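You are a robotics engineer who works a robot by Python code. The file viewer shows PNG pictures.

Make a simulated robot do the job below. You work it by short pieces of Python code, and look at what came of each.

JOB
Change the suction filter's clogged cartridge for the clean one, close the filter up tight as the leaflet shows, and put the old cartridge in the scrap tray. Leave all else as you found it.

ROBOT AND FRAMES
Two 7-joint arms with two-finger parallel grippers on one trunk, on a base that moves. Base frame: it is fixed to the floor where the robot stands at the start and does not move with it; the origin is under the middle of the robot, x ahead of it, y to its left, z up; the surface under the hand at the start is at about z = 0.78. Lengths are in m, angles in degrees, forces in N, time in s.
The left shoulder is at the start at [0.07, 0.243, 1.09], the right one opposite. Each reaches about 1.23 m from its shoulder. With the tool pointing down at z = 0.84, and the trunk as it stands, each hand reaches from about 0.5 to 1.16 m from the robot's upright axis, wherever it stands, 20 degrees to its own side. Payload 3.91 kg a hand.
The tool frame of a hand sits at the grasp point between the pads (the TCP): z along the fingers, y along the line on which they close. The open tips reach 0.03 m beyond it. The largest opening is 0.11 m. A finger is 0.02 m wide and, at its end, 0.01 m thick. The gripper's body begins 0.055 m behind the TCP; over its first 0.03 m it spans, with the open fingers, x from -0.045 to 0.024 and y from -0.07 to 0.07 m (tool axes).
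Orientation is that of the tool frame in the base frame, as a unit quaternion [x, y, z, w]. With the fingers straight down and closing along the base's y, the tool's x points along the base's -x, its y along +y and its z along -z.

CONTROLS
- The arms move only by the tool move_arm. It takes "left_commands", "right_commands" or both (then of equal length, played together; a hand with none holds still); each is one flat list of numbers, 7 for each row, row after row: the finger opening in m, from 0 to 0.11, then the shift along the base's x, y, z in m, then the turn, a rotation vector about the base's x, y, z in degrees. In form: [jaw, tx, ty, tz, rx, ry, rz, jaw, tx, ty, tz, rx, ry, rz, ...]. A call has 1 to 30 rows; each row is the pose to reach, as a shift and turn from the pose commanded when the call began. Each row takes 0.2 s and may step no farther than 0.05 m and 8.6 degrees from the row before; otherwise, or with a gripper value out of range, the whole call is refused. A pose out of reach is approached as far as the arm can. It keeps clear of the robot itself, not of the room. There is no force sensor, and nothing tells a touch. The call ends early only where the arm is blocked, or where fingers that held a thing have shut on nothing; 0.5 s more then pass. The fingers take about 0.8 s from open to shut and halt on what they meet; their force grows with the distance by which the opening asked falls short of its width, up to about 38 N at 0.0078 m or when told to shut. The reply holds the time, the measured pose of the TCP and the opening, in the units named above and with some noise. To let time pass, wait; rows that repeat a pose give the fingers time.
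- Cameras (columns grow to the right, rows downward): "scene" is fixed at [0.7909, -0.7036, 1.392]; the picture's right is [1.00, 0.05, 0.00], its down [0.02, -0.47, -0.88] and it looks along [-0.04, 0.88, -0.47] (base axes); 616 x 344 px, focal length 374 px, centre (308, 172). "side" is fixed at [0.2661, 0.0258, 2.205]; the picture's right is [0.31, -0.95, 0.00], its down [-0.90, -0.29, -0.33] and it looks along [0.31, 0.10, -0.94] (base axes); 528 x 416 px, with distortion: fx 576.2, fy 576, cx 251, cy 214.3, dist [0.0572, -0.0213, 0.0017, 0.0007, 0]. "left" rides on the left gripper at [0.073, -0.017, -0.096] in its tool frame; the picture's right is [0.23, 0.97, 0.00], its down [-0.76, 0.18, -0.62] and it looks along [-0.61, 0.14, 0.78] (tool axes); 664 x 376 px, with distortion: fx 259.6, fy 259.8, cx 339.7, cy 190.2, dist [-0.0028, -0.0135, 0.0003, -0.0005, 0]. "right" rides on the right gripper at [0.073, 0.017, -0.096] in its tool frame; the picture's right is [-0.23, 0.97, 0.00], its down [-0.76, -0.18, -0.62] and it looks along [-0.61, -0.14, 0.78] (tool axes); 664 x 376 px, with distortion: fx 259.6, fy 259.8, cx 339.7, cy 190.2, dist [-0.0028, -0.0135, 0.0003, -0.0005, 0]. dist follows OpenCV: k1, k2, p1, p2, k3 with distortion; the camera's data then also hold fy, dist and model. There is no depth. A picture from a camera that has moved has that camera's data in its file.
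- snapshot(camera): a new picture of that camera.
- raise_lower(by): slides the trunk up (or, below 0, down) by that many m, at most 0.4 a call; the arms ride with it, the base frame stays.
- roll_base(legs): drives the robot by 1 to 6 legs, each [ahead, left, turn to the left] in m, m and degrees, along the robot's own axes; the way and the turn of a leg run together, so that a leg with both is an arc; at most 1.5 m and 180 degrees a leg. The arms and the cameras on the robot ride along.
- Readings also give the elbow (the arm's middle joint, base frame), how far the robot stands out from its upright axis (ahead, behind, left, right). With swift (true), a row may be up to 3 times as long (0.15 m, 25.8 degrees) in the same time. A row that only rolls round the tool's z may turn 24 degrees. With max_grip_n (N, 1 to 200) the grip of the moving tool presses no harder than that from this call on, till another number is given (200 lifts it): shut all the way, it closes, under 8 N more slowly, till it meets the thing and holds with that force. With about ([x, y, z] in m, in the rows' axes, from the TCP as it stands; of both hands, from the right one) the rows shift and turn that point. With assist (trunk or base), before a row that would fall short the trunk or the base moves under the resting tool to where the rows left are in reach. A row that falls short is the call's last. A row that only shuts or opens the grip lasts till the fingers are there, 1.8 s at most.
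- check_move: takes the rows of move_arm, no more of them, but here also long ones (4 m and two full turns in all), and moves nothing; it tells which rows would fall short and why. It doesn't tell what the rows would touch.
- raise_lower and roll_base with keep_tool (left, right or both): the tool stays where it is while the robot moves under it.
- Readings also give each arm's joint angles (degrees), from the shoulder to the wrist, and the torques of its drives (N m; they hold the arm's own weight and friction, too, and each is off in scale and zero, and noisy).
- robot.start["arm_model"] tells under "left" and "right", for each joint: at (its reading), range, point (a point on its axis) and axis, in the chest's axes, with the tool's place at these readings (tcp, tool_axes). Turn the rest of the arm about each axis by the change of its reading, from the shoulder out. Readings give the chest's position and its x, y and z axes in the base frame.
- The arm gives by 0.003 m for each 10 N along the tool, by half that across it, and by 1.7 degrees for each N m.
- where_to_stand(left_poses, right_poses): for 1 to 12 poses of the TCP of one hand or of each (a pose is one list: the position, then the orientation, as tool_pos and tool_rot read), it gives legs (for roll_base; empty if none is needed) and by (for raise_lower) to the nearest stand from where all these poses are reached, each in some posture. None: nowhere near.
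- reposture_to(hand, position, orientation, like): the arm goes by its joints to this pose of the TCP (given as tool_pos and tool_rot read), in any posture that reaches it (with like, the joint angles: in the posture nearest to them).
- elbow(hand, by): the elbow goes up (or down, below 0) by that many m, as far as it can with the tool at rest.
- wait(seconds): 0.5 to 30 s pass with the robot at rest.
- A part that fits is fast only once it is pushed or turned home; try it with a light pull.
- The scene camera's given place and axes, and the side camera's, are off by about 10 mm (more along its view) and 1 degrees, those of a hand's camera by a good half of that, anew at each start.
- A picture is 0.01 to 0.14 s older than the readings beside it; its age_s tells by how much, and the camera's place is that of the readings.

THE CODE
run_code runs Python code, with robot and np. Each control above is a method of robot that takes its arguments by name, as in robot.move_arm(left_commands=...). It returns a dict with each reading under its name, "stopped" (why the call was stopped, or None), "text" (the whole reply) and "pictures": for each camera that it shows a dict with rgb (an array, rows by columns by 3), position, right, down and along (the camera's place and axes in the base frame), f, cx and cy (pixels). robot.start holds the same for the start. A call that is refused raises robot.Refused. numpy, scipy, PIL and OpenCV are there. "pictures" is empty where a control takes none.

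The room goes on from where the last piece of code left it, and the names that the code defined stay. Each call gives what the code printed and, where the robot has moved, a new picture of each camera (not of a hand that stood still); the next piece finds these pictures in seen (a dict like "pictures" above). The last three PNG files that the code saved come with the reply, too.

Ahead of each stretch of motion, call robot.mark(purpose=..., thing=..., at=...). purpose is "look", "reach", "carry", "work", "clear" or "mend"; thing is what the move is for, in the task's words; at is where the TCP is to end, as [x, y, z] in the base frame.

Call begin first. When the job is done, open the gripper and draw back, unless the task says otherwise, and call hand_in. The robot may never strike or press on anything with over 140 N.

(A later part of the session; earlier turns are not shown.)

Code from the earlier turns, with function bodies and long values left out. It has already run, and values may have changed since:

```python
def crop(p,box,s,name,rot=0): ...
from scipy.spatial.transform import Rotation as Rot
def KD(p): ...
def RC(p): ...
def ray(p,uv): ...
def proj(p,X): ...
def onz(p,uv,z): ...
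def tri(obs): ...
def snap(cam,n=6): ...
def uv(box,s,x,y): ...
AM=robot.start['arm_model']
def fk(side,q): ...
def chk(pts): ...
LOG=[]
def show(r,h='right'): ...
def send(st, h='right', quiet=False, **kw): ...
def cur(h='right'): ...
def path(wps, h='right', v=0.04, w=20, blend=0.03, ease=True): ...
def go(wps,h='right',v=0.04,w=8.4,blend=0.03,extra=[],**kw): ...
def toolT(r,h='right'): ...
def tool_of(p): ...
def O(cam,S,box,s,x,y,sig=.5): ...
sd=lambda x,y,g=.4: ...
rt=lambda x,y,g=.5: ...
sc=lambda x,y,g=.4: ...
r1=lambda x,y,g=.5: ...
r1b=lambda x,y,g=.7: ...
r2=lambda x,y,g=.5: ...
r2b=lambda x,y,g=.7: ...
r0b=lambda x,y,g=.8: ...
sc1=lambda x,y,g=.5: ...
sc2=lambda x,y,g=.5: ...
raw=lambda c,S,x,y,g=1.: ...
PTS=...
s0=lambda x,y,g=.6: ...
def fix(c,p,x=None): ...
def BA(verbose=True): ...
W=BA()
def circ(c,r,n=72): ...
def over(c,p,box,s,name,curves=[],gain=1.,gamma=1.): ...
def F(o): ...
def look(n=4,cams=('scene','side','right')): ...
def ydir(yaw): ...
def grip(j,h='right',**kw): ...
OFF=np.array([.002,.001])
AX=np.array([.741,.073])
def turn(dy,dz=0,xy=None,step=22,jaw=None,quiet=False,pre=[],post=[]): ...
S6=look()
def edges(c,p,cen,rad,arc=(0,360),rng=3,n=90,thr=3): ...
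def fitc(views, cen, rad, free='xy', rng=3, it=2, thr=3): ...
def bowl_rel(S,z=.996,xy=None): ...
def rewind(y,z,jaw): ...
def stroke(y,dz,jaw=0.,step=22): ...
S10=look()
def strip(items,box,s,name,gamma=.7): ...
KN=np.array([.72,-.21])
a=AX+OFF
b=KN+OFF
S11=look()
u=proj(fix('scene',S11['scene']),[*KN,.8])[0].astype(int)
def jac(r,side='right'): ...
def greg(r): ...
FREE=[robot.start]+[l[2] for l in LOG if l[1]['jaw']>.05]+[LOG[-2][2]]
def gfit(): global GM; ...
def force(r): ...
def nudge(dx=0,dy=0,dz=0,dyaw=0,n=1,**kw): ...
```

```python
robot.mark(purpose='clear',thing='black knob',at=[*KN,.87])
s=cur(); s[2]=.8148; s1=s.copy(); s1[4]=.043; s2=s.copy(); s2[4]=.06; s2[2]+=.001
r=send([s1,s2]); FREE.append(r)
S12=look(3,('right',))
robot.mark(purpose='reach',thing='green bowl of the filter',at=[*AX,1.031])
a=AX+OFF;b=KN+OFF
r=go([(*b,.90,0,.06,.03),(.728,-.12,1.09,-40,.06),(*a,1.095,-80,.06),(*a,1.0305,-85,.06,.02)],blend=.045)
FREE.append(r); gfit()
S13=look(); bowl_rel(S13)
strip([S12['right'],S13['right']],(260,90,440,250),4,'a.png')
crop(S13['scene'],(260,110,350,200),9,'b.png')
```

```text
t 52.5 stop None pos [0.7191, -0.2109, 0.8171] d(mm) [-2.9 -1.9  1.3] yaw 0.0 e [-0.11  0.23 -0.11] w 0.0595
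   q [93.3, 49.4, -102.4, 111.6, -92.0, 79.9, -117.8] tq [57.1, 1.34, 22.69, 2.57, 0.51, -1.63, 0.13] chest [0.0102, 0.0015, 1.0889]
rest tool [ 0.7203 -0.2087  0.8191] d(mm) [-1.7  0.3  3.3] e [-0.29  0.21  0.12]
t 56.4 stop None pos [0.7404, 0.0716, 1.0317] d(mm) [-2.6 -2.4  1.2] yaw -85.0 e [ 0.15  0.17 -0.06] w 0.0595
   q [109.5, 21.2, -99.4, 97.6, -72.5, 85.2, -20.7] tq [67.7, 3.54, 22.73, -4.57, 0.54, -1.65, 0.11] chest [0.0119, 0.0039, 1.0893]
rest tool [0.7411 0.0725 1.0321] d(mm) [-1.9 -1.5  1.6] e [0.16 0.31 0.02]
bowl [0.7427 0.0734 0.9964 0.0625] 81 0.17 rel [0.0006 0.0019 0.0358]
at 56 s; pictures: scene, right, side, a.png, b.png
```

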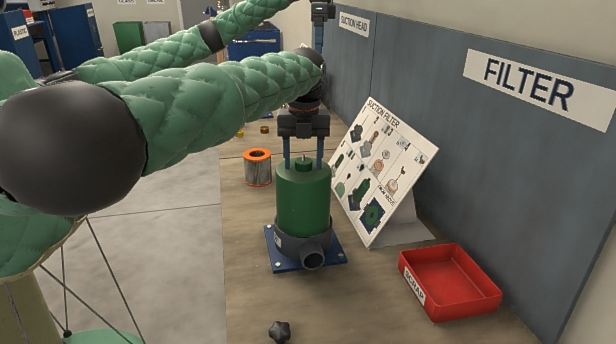

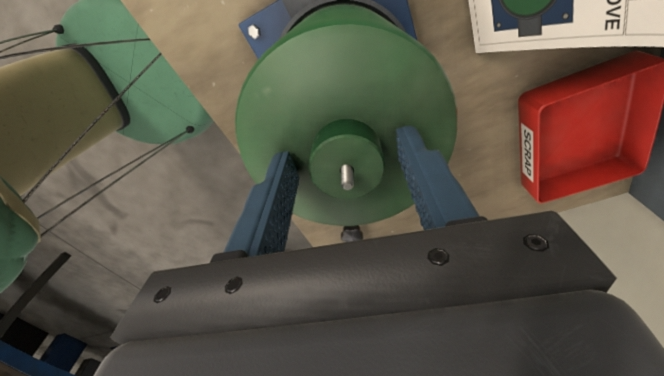

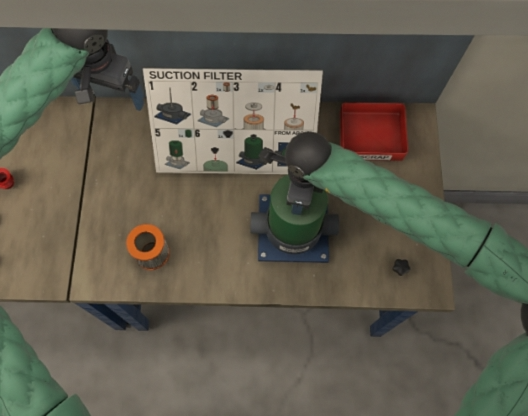

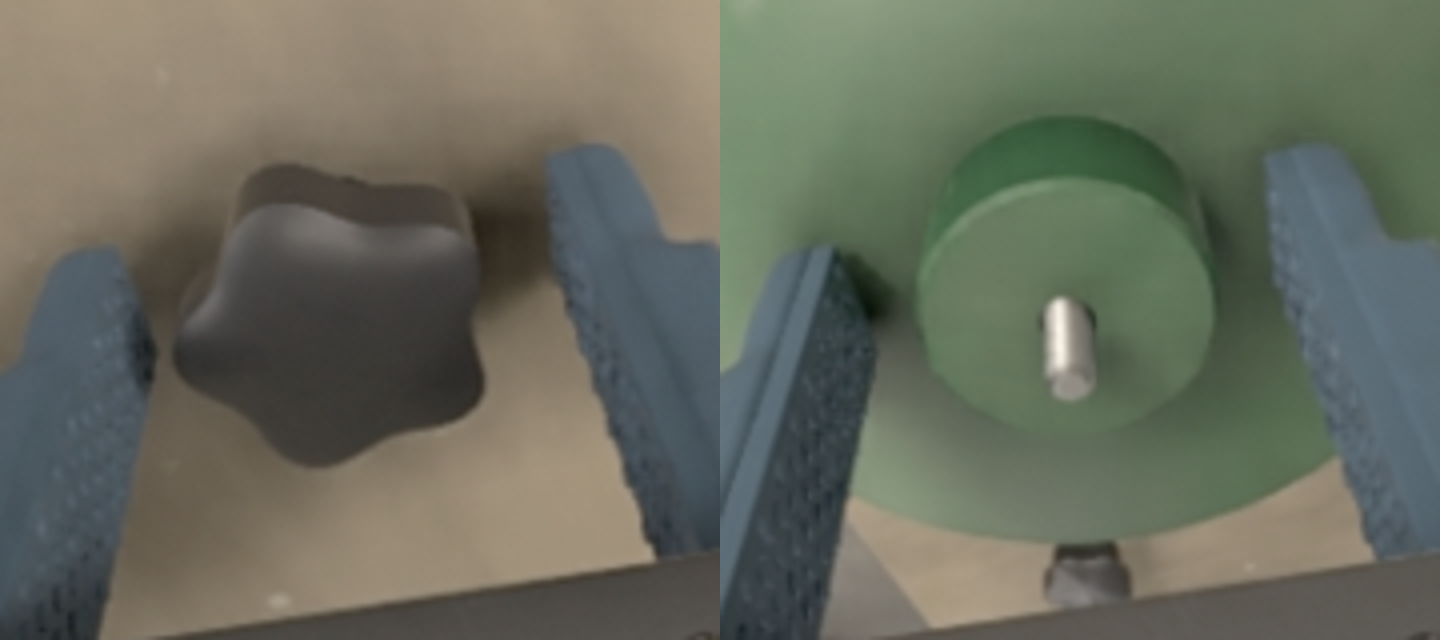

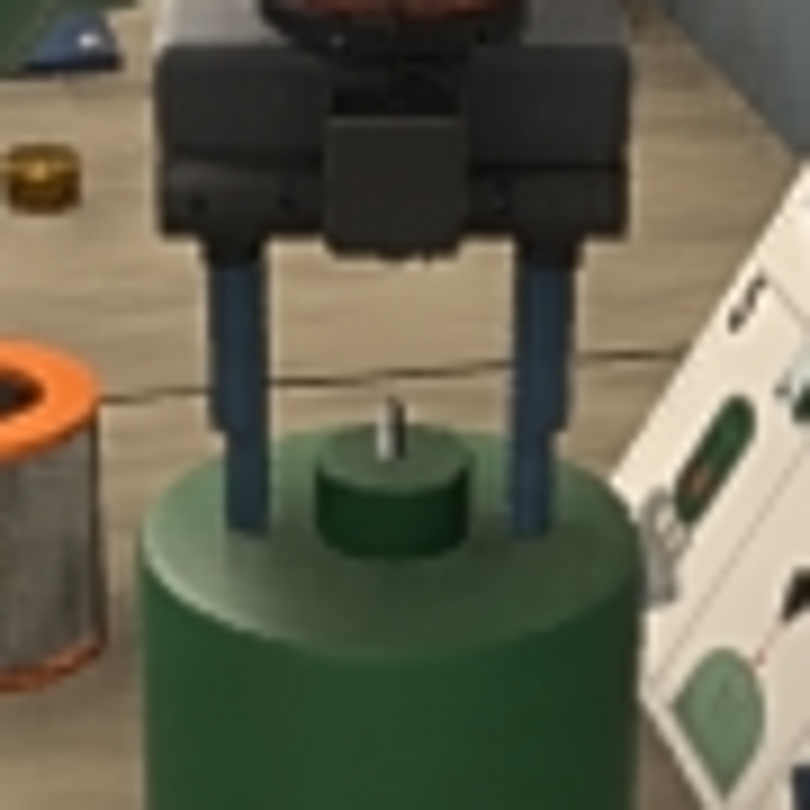

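```python
s=cur(); s[0]+=.001; s[1]+=.0002; s[2]-=.0005; s[4]=.045; s2=s.copy(); s2[4]=0
r=send([s,s2]); print(force(r)); BOWL_CMD=cur()
S14=look(); bowl_rel(S14)
robot.mark(purpose='carry',thing='green bowl off the filter',at=[*AX,1.25])
a=cur()[:2]
r=go([(*a,1.06,-85,0,.012),(*a,1.25,-85,0,.03)]); print(force(r))
S15=look(); bowl_rel(S15,1.216)
strip([S14['right'],S15['right']],(220,0,480,240),2.7,'a.png')
crop(S15['scene'],(250,60,360,280),5,'b.png')
crop(S15['scene'],(270,150,340,260),10,'c.png')
```

```text
t 57.5 stop None pos [0.7407, 0.0728, 1.0309] d(mm) [-3.3 -1.4  0.9] yaw -85.0 e [-0.01  0.16 -0.06] w 0.0388
   q [109.4, 21.0, -99.4, 97.4, -72.6, 85.3, -20.7] tq [68.19, 3.39, 24.03, -5.66, 0.48, -1.73, 0.19] chest [0.012, 0.0038, 1.0893]
[-0.3 -0.3  1.4]
rest tool [0.7411 0.0733 1.0315] d(mm) [-2.9 -0.9  1.5] e [-0.04  0.25  0.06]
bowl [0.7416 0.0733 0.9963 0.0625] 80 0.18 rel [-0.      0.0007  0.0352]
t 59.9 stop None pos [0.7415, 0.0708, 1.2521] d(mm) [-2.5 -3.4  2.1] yaw -85.0 e [-0.01  0.16 -0.06] w 0.0388
   q [120.7, 18.6, -92.8, 86.0, -61.6, 98.6, -26.1] tq [67.03, 5.52, 23.58, -9.65, 0.42, -1.63, 0.22] chest [0.0113, 0.0039, 1.0888]
[-1.2 -1.2  4.7]
rest tool [0.7414 0.0721 1.2518] d(mm) [-2.6 -2.1  1.8] e [-0.02  0.32  0.08]
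bowl [0.7419 0.0721 1.2165 0.0625] 80 0.16 rel [-0.0001  0.0007  0.0353]
at 60 s; pictures: scene, right, side, a.png, b.png, c.png
```

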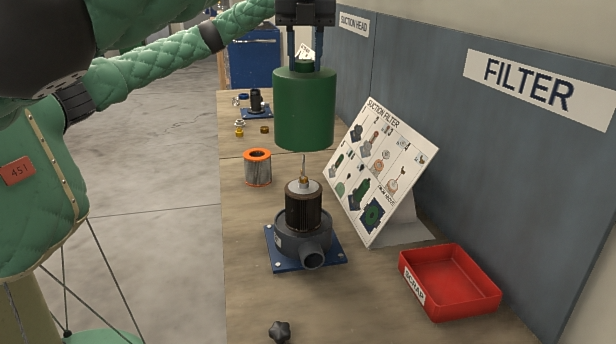

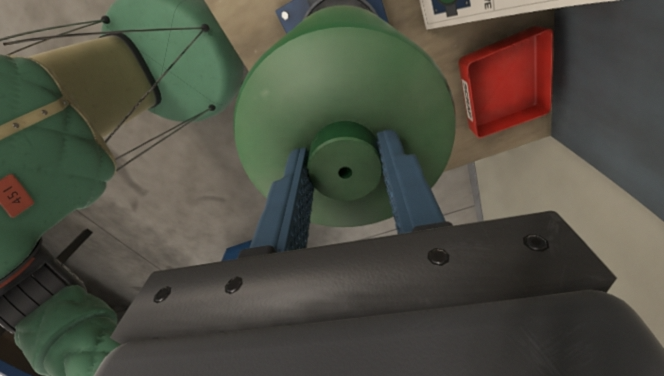

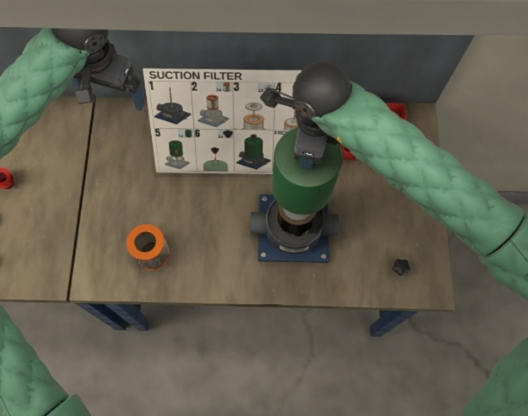

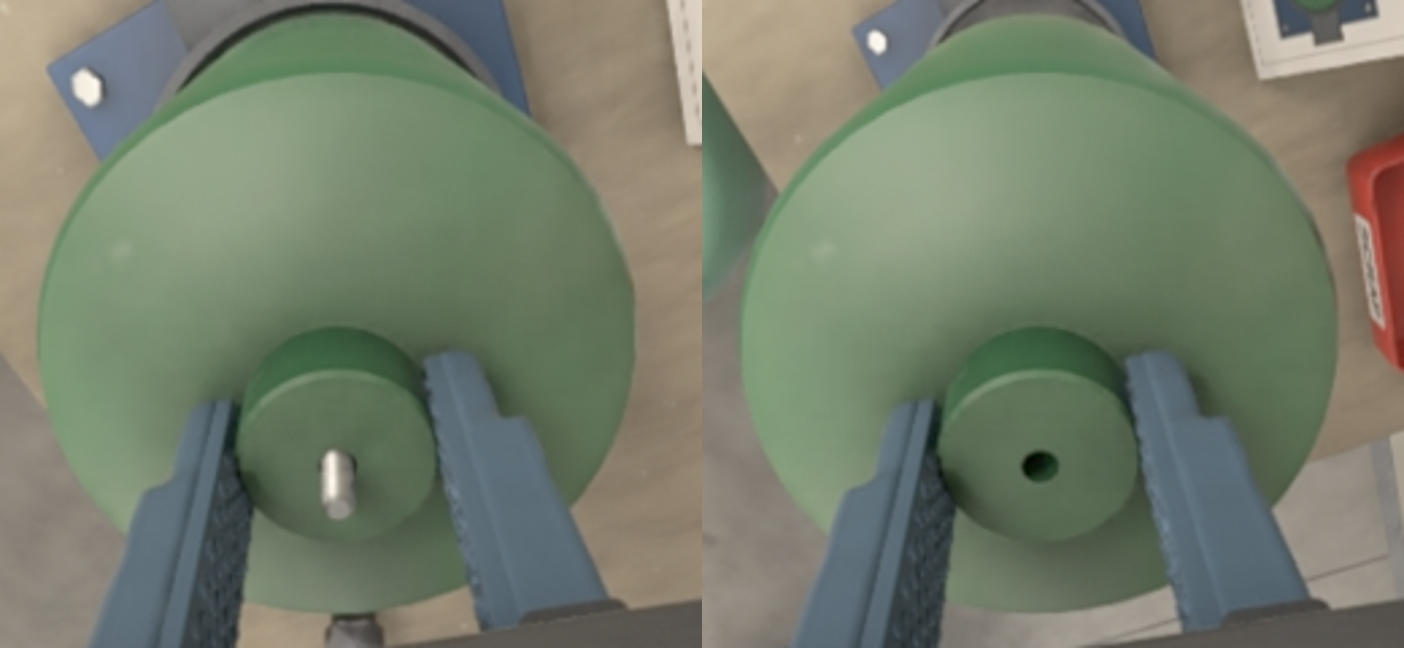

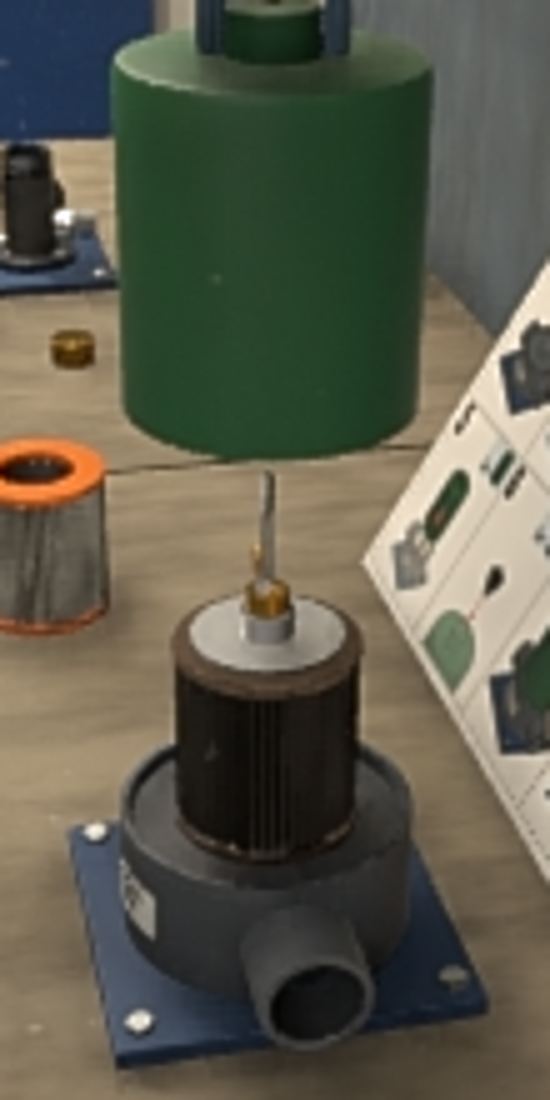

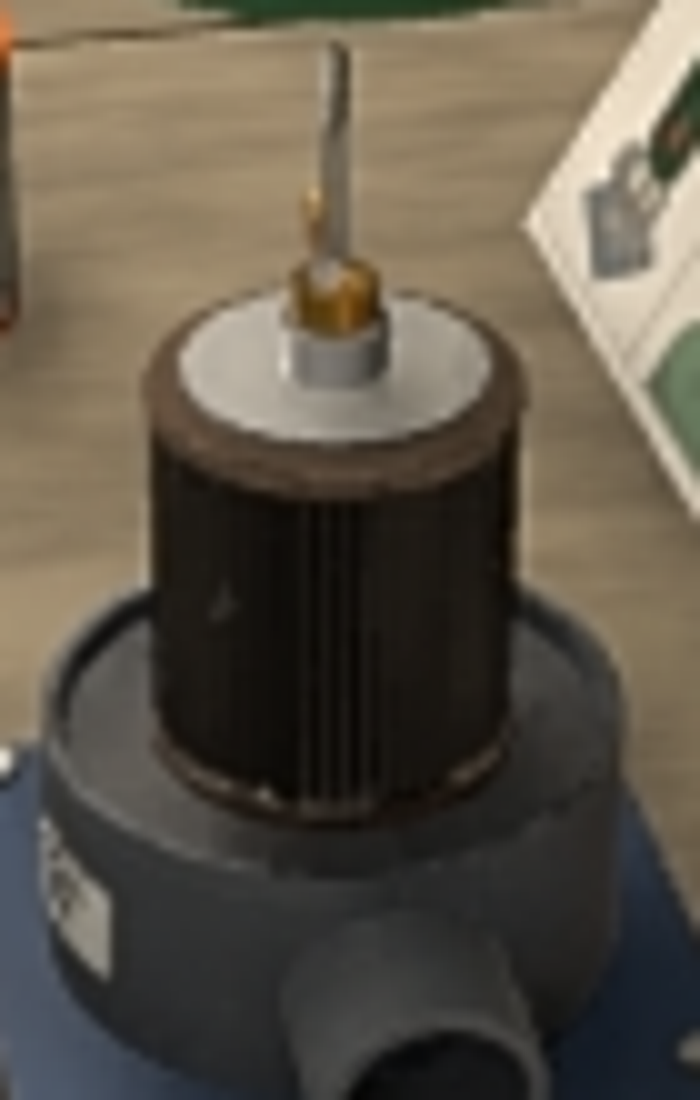

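```python
p=S15['scene']
print('top',fitc([('scene',p,(180,360))],[.7415,.072,1.216],.0625,'xzr'))
print('bot',fitc([('scene',p,(190,350))],[.7415,.072,1.06],.0625,'xz',rng=4))
print('cart top',fitc([('scene',p,(150,390))],[*AX,.935],.048,'xzr'))
print('plate',fitc([('scene',p,(130,410))],[*AX,.94],.039,'xzr'))
print('cart bot',fitc([('scene',p,(200,340))],[*AX,.842],.048,'z'))
print('new top',fitc([('scene',p),('side',S15['side']),('right',S10['right']),('right',S6['right'])],W['cart'],.047,'xyzr'))
cv=[circ([*AX,.936],.048),circ([*AX,.94],.039),circ([*AX,.953],.013,24),circ([*AX,.94],.013,24),circ([*AX,.842],.048),circ([*AX,1.034],.003,8),circ([*AX,.963],.01,20)]
over('scene',p,(270,150,340,260),10,'a.png',cv,gamma=.7)
BW=np.array([.895,-.165])
over('side',S15['side'],(230,80,470,320),4,'b.png',[circ([*BW,.779],.0625)],gamma=.7)
```

```text
top (array([0.7413, 0.072 , 1.2166, 0.0632]), 90, 0.35)
bot (array([0.7414, 0.072 , 1.0669, 0.0625]), 90, 0.46)
cart top (array([0.741 , 0.073 , 0.9411, 0.0458]), 90, 0.27)
plate (array([0.7409, 0.073 , 0.9411, 0.0457]), 90, 0.3)
cart bot (array([0.741 , 0.073 , 0.8505, 0.048 ]), 90, 0.49)
new top (array([0.5669, 0.3978, 0.8759, 0.0451]), 341, 0.3)
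at 60 s; pictures: a.png, b.png
```

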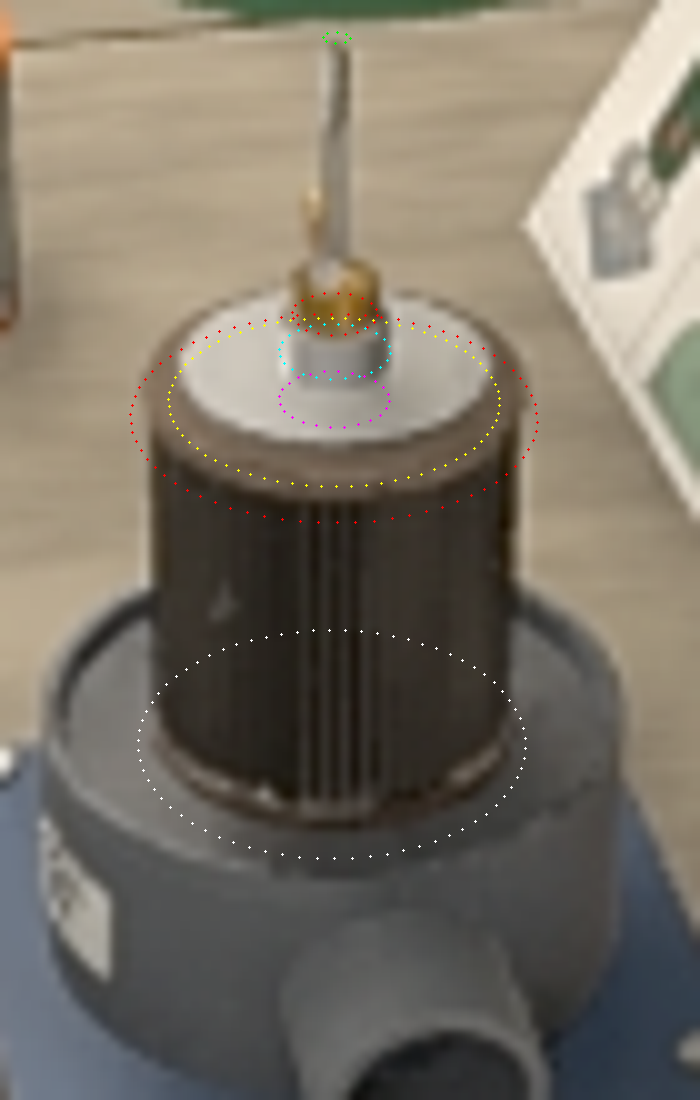

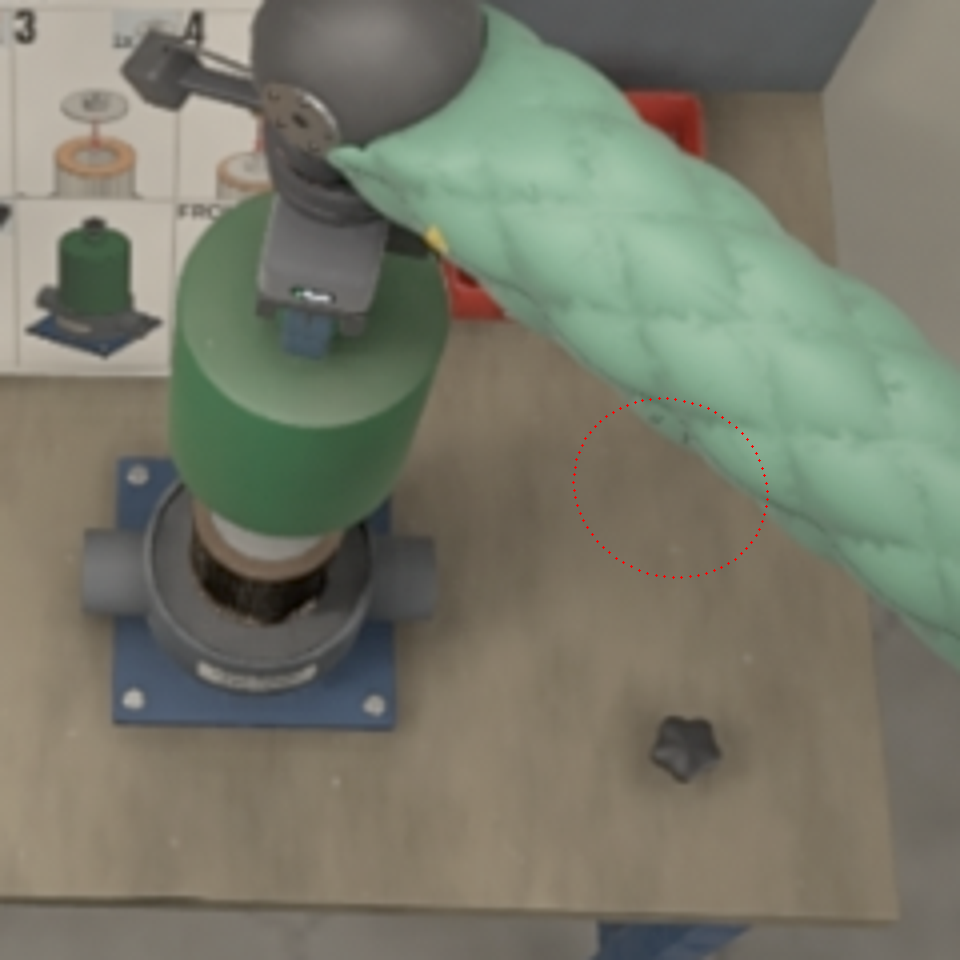

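```python
BW=np.array([.895,-.17]); b=BW+OFF; a=cur()[:2]
robot.mark(purpose='carry',thing='green bowl to the bench',at=[*BW,.961])
r=go([(.83,-.07,1.25,-115,0),(*b,1.12,-145,0),(*b,.985,-150,0,.03),(*b,.960,-150,0,.008)],blend=.06); print(force(r))
S16=look(); bowl_rel(S16,.928,BW)
over('scene',S16['scene'],(320,200,450,344),7,'a.png',[circ([*BW,.7785],.0625)],gamma=.7)
crop(S16['side'],(265,180,330,255),12,'b.png')
```

```text
t 63.7 stop None pos [0.8946, -0.1714, 0.961] d(mm) [-2.4 -2.4  1. ] yaw -150.0 e [-0.11 -0.03  0.13] w 0.0388
   q [108.4, 33.6, -110.7, 84.9, -74.2, 81.0, 17.1] tq [75.05, -2.2, 25.17, -5.63, 0.6, -1.48, 0.18] chest [0.0114, 0.0028, 1.0892]
[-1.5 -1.3  5.4]
rest tool [ 0.8944 -0.1699  0.9624] d(mm) [-2.6 -0.9  2.4] e [-0.02  0.02  0.24]
bowl [ 0.8947 -0.1708  0.9275  0.0625] 80 0.15 rel [-0.0001  0.001   0.0349]
at 64 s; pictures: scene, right, side, a.png, b.png
```

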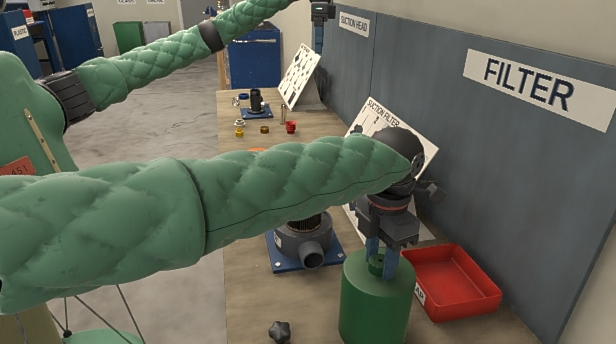

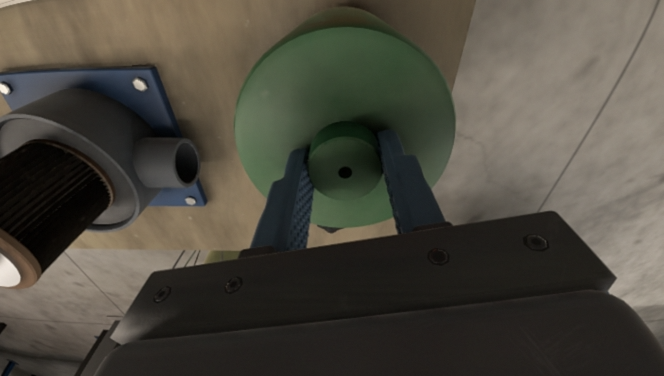

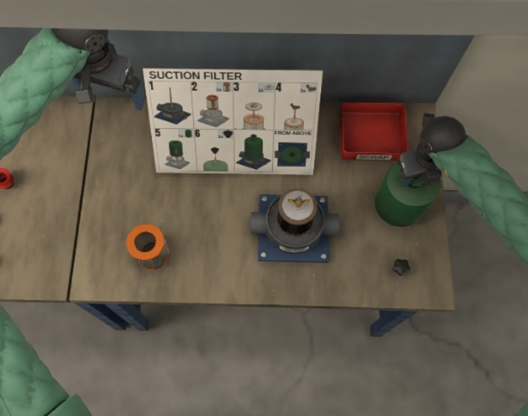

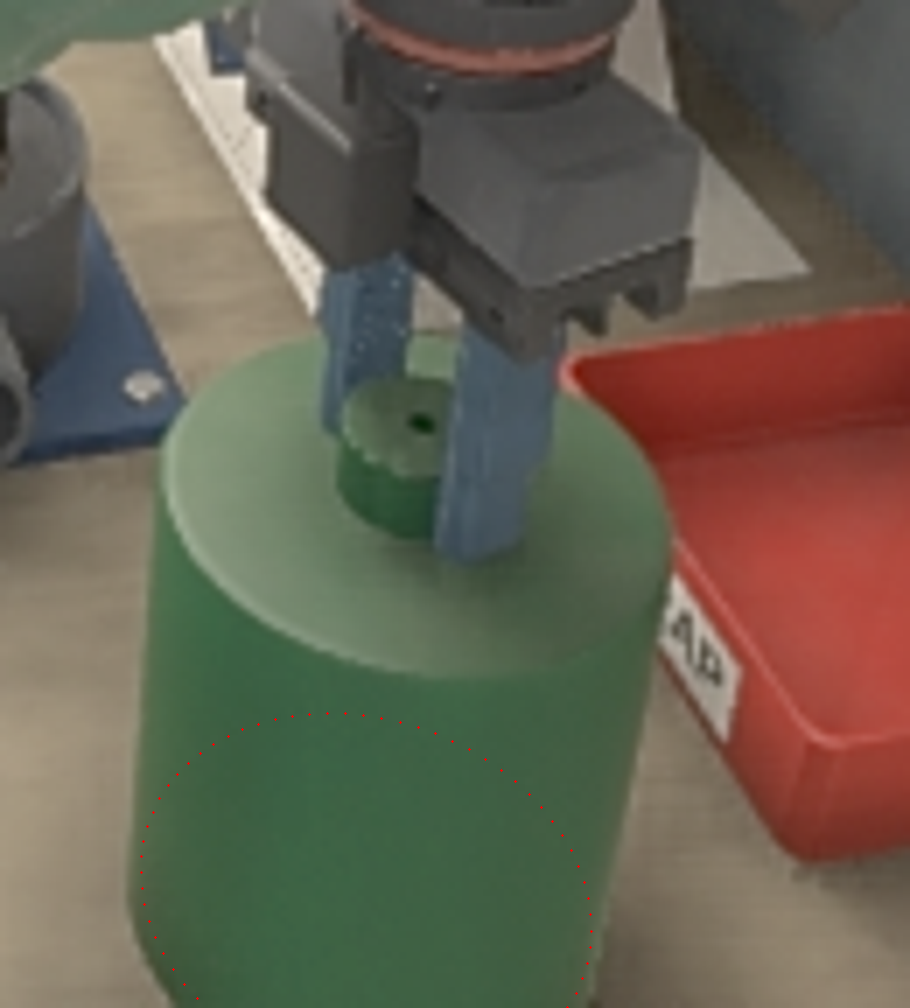

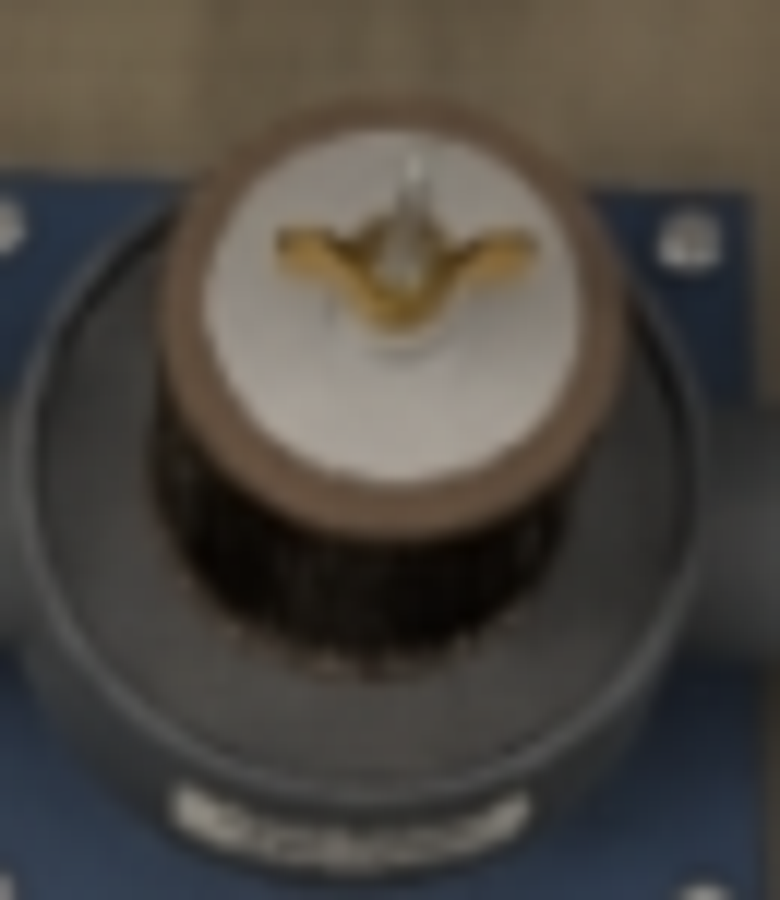

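```python
r=nudge(dz=-.0015)
robot.mark(purpose='clear',thing='green bowl',at=[*BW,1.0])
s=cur(); s[4]=.06; s[2]=.96; r=send([s]); FREE.append(r); gfit(); BOWL_T=cur()
S17=look(3,('right',)); bowl_rel(S17,.928,BW)
a=AX+OFF+[.0006,.0004]; b=BW+OFF
robot.mark(purpose='reach',thing='wing nut',at=[*AX,.995])
r=go([(*b,1.01,-158,.06,.03),(.82,-.05,1.085,-200,.06),(*a,1.085,-243,.06),(*a,1.02,-252,.06,.025)],blend=.04); FREE.append(r); gfit()
S18=look()
cv=[circ([*AX,.944],.045),circ([*AX,.95],.037),circ([*AX,.962],.0125,24),circ([*AX,.972],.01,24),circ([*AX,1.033],.003,8)]
over('right',S18['right'],(250,40,440,270),4.5,'a.png',cv,gamma=.8)
over('scene',S18['scene'],(270,130,340,220),11,'b.png',cv,gamma=.8)
```

```text
t 64.2 stop None pos [0.8948, -0.1712, 0.9608] d(mm) [-2.2 -2.2  2.3] yaw -150.0 e [ 0.14 -0.08  0.38] w 0.0388
   q [108.3, 33.6, -110.6, 84.8, -74.2, 81.0, 17.0] tq [70.24, -2.38, 23.3, -4.34, 0.54, -1.68, 0.18] chest [0.0109, 0.0028, 1.0893]
F [-2.4 -0.8  0.1]
t 65.1 stop None pos [0.896, -0.1715, 0.9616] d(mm) [-1.  -2.5  1.6] yaw -150.0 e [-0.03  0.11  0.02] w 0.0598
   q [108.2, 33.6, -110.6, 84.6, -74.1, 81.1, 17.2] tq [71.94, -2.35, 22.28, -4.66, 0.57, -1.55, 0.08] chest [0.0111, 0.0029, 1.0892]
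rest tool [ 0.8945 -0.1703  0.9606] d(mm) [-2.5 -1.3  0.6] e [ 0.11  0.12 -0.06]
bowl [ 0.8947 -0.1706  0.9265  0.0625] 78 0.43 rel [0.0001 0.0005 0.0341]
t 68.5 stop None pos [0.7414, 0.0725, 1.0222] d(mm) [-2.2 -1.9  2.2] yaw -252.0 e [-0.25  0.04  0.07] w 0.0598
   q [123.2, 16.3, -118.1, 97.7, -59.5, 70.8, 140.2] tq [64.4, 5.94, 19.39, -9.6, 0.63, -1.57, 0.21] chest [0.0112, 0.0046, 1.0897]
rest tool [0.7403 0.073  1.021 ] d(mm) [-3.3 -1.4  1. ] e [-0.12  0.02  0.09]
at 68 s; pictures: scene, right, side, a.png, b.png
```

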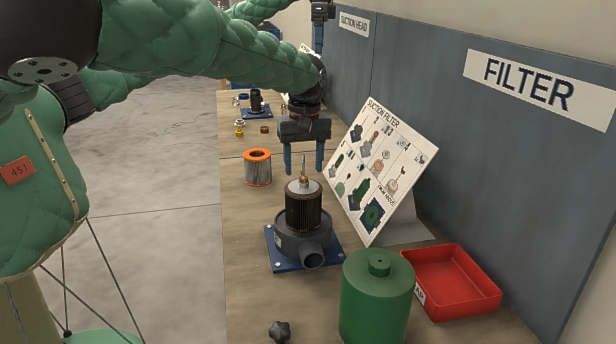

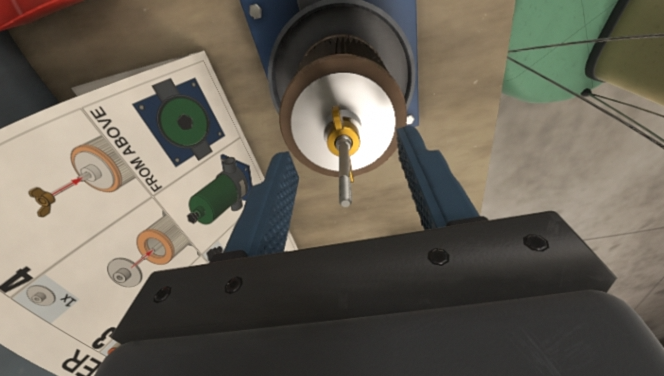

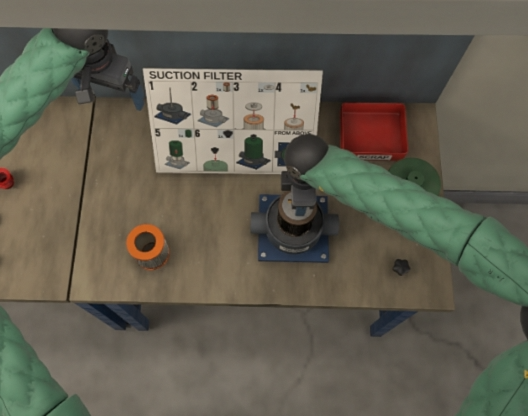

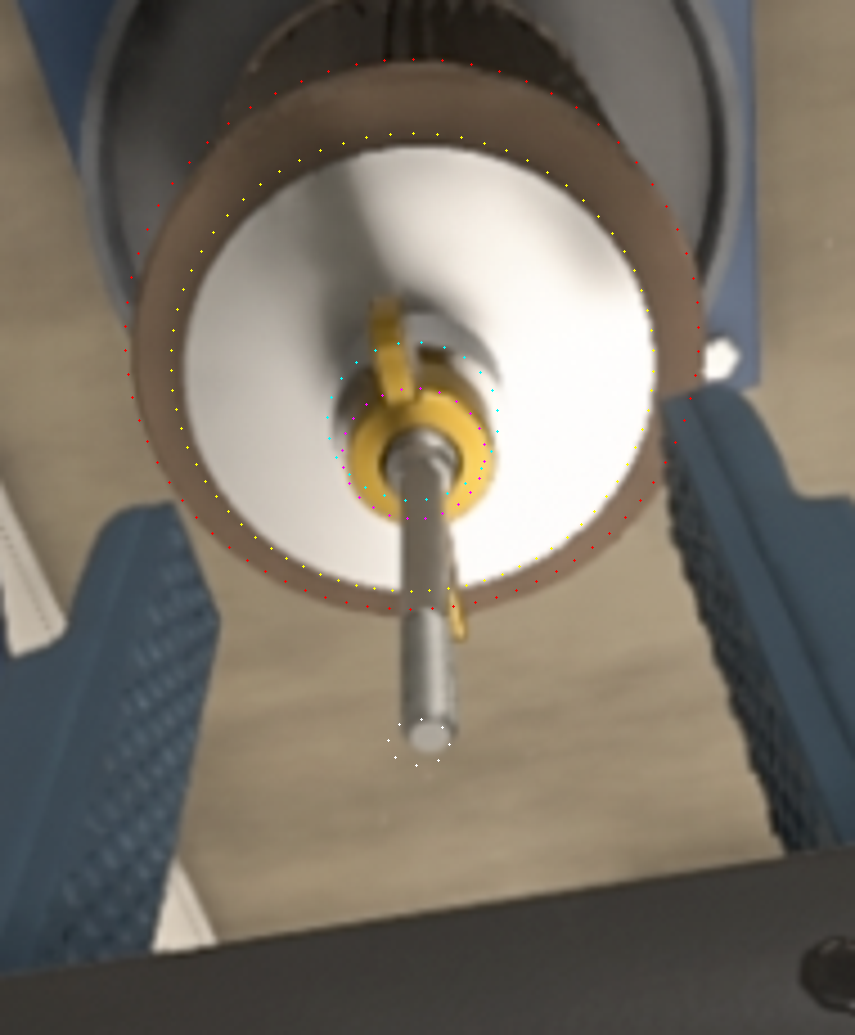

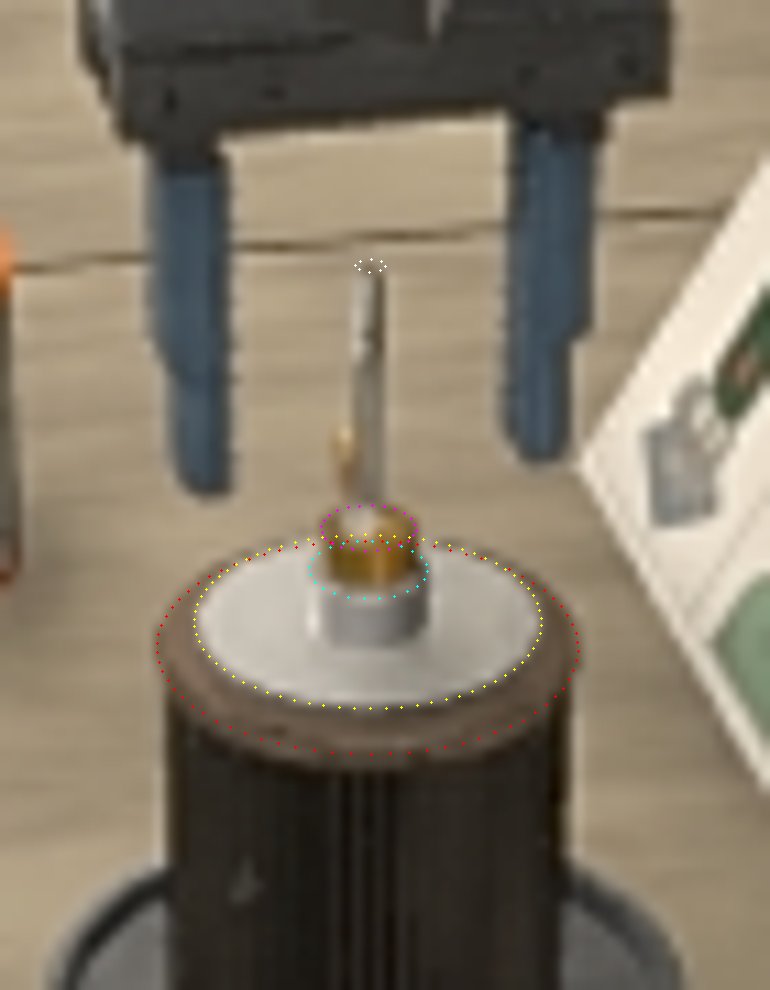

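```python
q=fix('right',S18['right'])
w1=onz(q,uv((250,40),4.5,387,315),.982);w2=onz(q,uv((250,40),4.5,459,636),.984);d=w2-w1;print(w1,w2,np.degrees(np.arctan2(d[1],d[0])))
def rel(S,cen,rad,free='xyz',arc=(0,360),rng=3,thr=3):
    v,n,m=fitc([('right',S['right'],arc)],cen,rad,free,rng=rng,thr=thr); t,R=tool_of(S['right']); x=R.T@(v[:3]-t); print('circle',v,n,m,'rel',x); return v,x
print(fitc([('right',S18['right']),('scene',S18['scene'],(150,390)),('side',S16['side'])],[*AX,.95],.036,'xyzr',rng=2))
rel(S18,[*AX,.95],.036); rel(S18,[*AX,.944],.045)
r=go([(*cur()[:2],.9927,-252,.036,.012)])
r=grip(0.); print(force(r))
S19=look(); rel(S19,[*AX,.95],.036)
over('right',S19['right'],(250,40,440,270),4.5,'a.png',[],gamma=.8)
over('scene',S19['scene'],(270,130,340,220),11,'b.png',[],gamma=.8)
```

```text
[0.7465 0.0496 0.982 ] [0.7326 0.0946 0.984 ] 107.19574403173887
(array([0.74  , 0.0738, 0.9498, 0.0362]), 268, 0.27)
circle [0.74   0.0733 0.9509 0.036 ] 87 0.09 rel [-0.0006  0.0002  0.0701]
circle [0.7401 0.0732 0.9457 0.045 ] 88 0.24 rel [-0.0005  0.0001  0.0753]
t 69.5 stop None pos [0.7417, 0.0725, 0.9942] d(mm) [-1.9 -1.9  1.5] yaw -252.0 e [-0.3   0.36 -0.02] w 0.0365
   q [121.7, 16.0, -119.0, 98.2, -60.9, 69.1, 140.8] tq [64.44, 4.18, 19.46, -8.84, 0.45, -1.68, 0.16] chest [0.0114, 0.0045, 1.0897]
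t 70.3 stop None pos [0.7415, 0.0727, 0.9947] d(mm) [-2.1 -1.7  2. ] yaw -252.0 e [-0.2  -0.28 -0.02] w 0.0248
   q [121.8, 16.0, -119.1, 98.4, -61.2, 68.9, 141.1] tq [64.03, 6.14, 18.79, -9.12, 0.47, -1.67, 0.14] chest [0.0112, 0.0044, 1.0897]
[-0.1 -1.8 -0.9]
rest tool [0.7417 0.0728 0.9936] d(mm) [-1.9 -1.6  0.9] e [-0.27 -0.19  0.13]
circle [0.7408 0.0732 0.95   0.036 ] 74 0.09 rel [-0.0009  0.0009  0.0437]
at 70 s; pictures: scene, right, side, a.png, b.png
```

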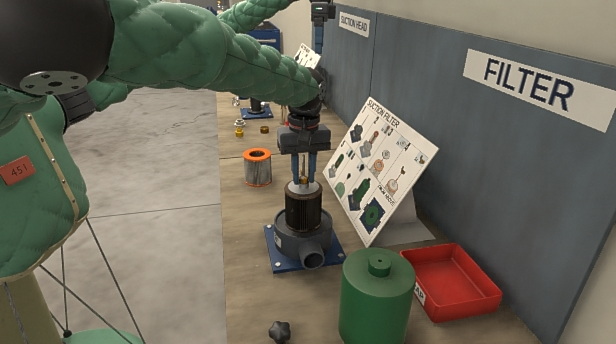

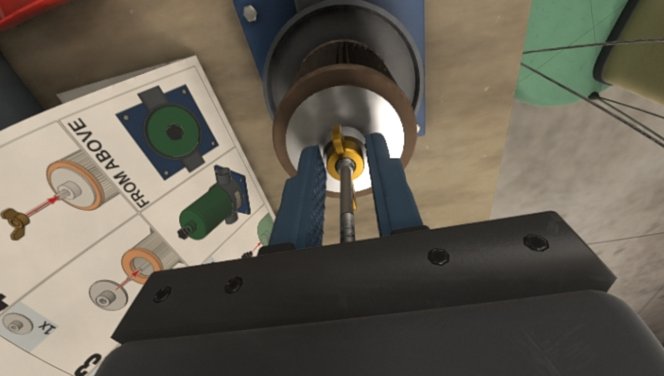

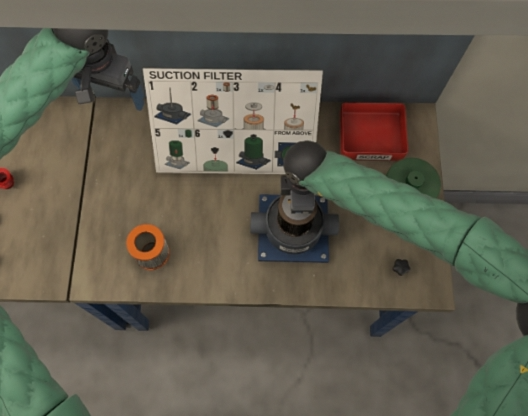

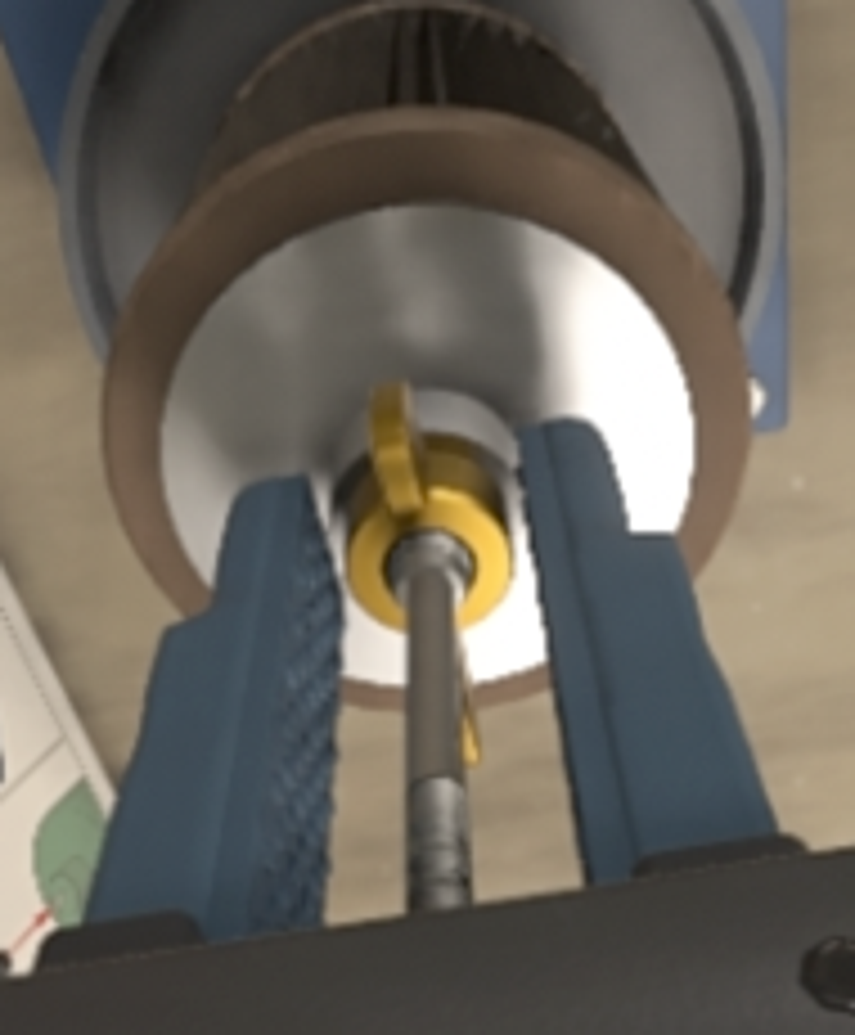

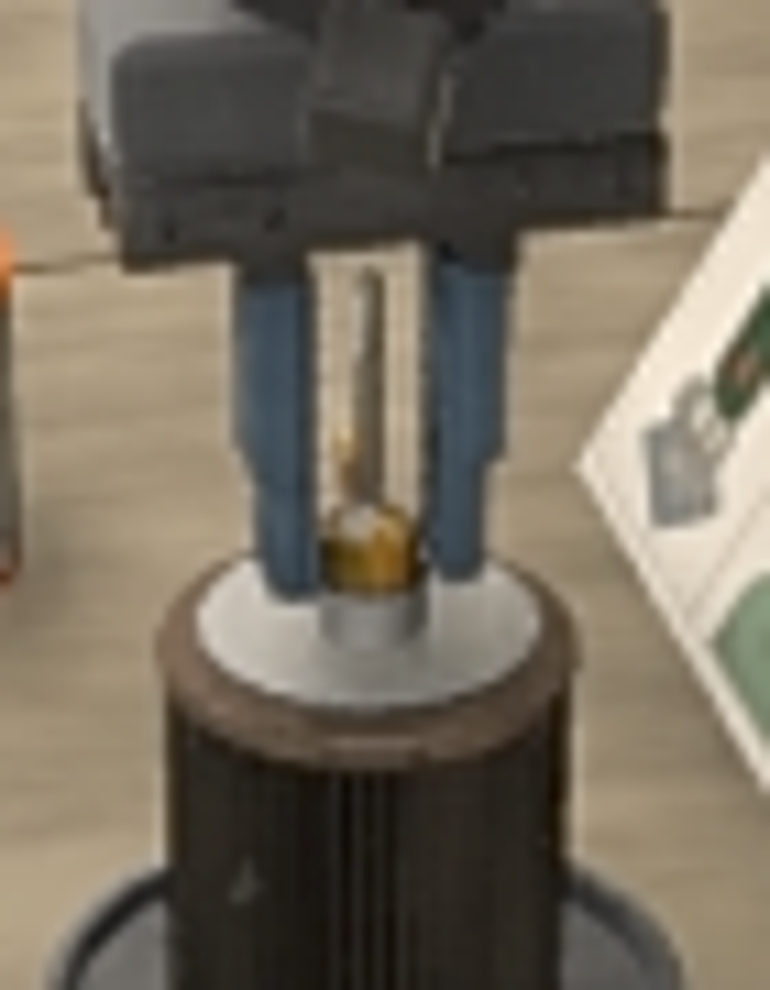

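```python
robot.mark(purpose='mend',thing='grip on the wing nut',at=[*AX,.996])
s=cur(); s[4]=.029; s1=s.copy(); s1[2]+=.002; s2=s1.copy(); s2[4]=0
r=send([s,s1,s2]); print(force(r))
S20=look(); rel(S20,[*AX,.95],.036)
over('right',S20['right'],(250,40,440,270),4.5,'a.png',[],gamma=.8)
over('scene',S20['scene'],(270,130,340,220),11,'b.png',[],gamma=.8)
```

```text
t 71.7 stop None pos [0.7426, 0.0712, 0.9969] d(mm) [-1.  -3.2  2.2] yaw -252.0 e [-0.19  0.13 -0.18] w 0.0197
   q [121.8, 16.1, -119.0, 98.3, -61.0, 69.1, 140.9] tq [64.79, 5.19, 19.16, -8.38, 0.59, -1.72, 0.25] chest [0.0113, 0.0044, 1.0897]
[-1.9 -1.3 -0.1]
rest tool [0.7421 0.072  0.9969] d(mm) [-1.5 -2.4  2.2] e [-0.12 -0.05  0.13]
circle [0.7412 0.0725 0.9511 0.036 ] 74 0.09 rel [-0.0009  0.0007  0.0458]
at 72 s; pictures: scene, right, side, a.png, b.png
```

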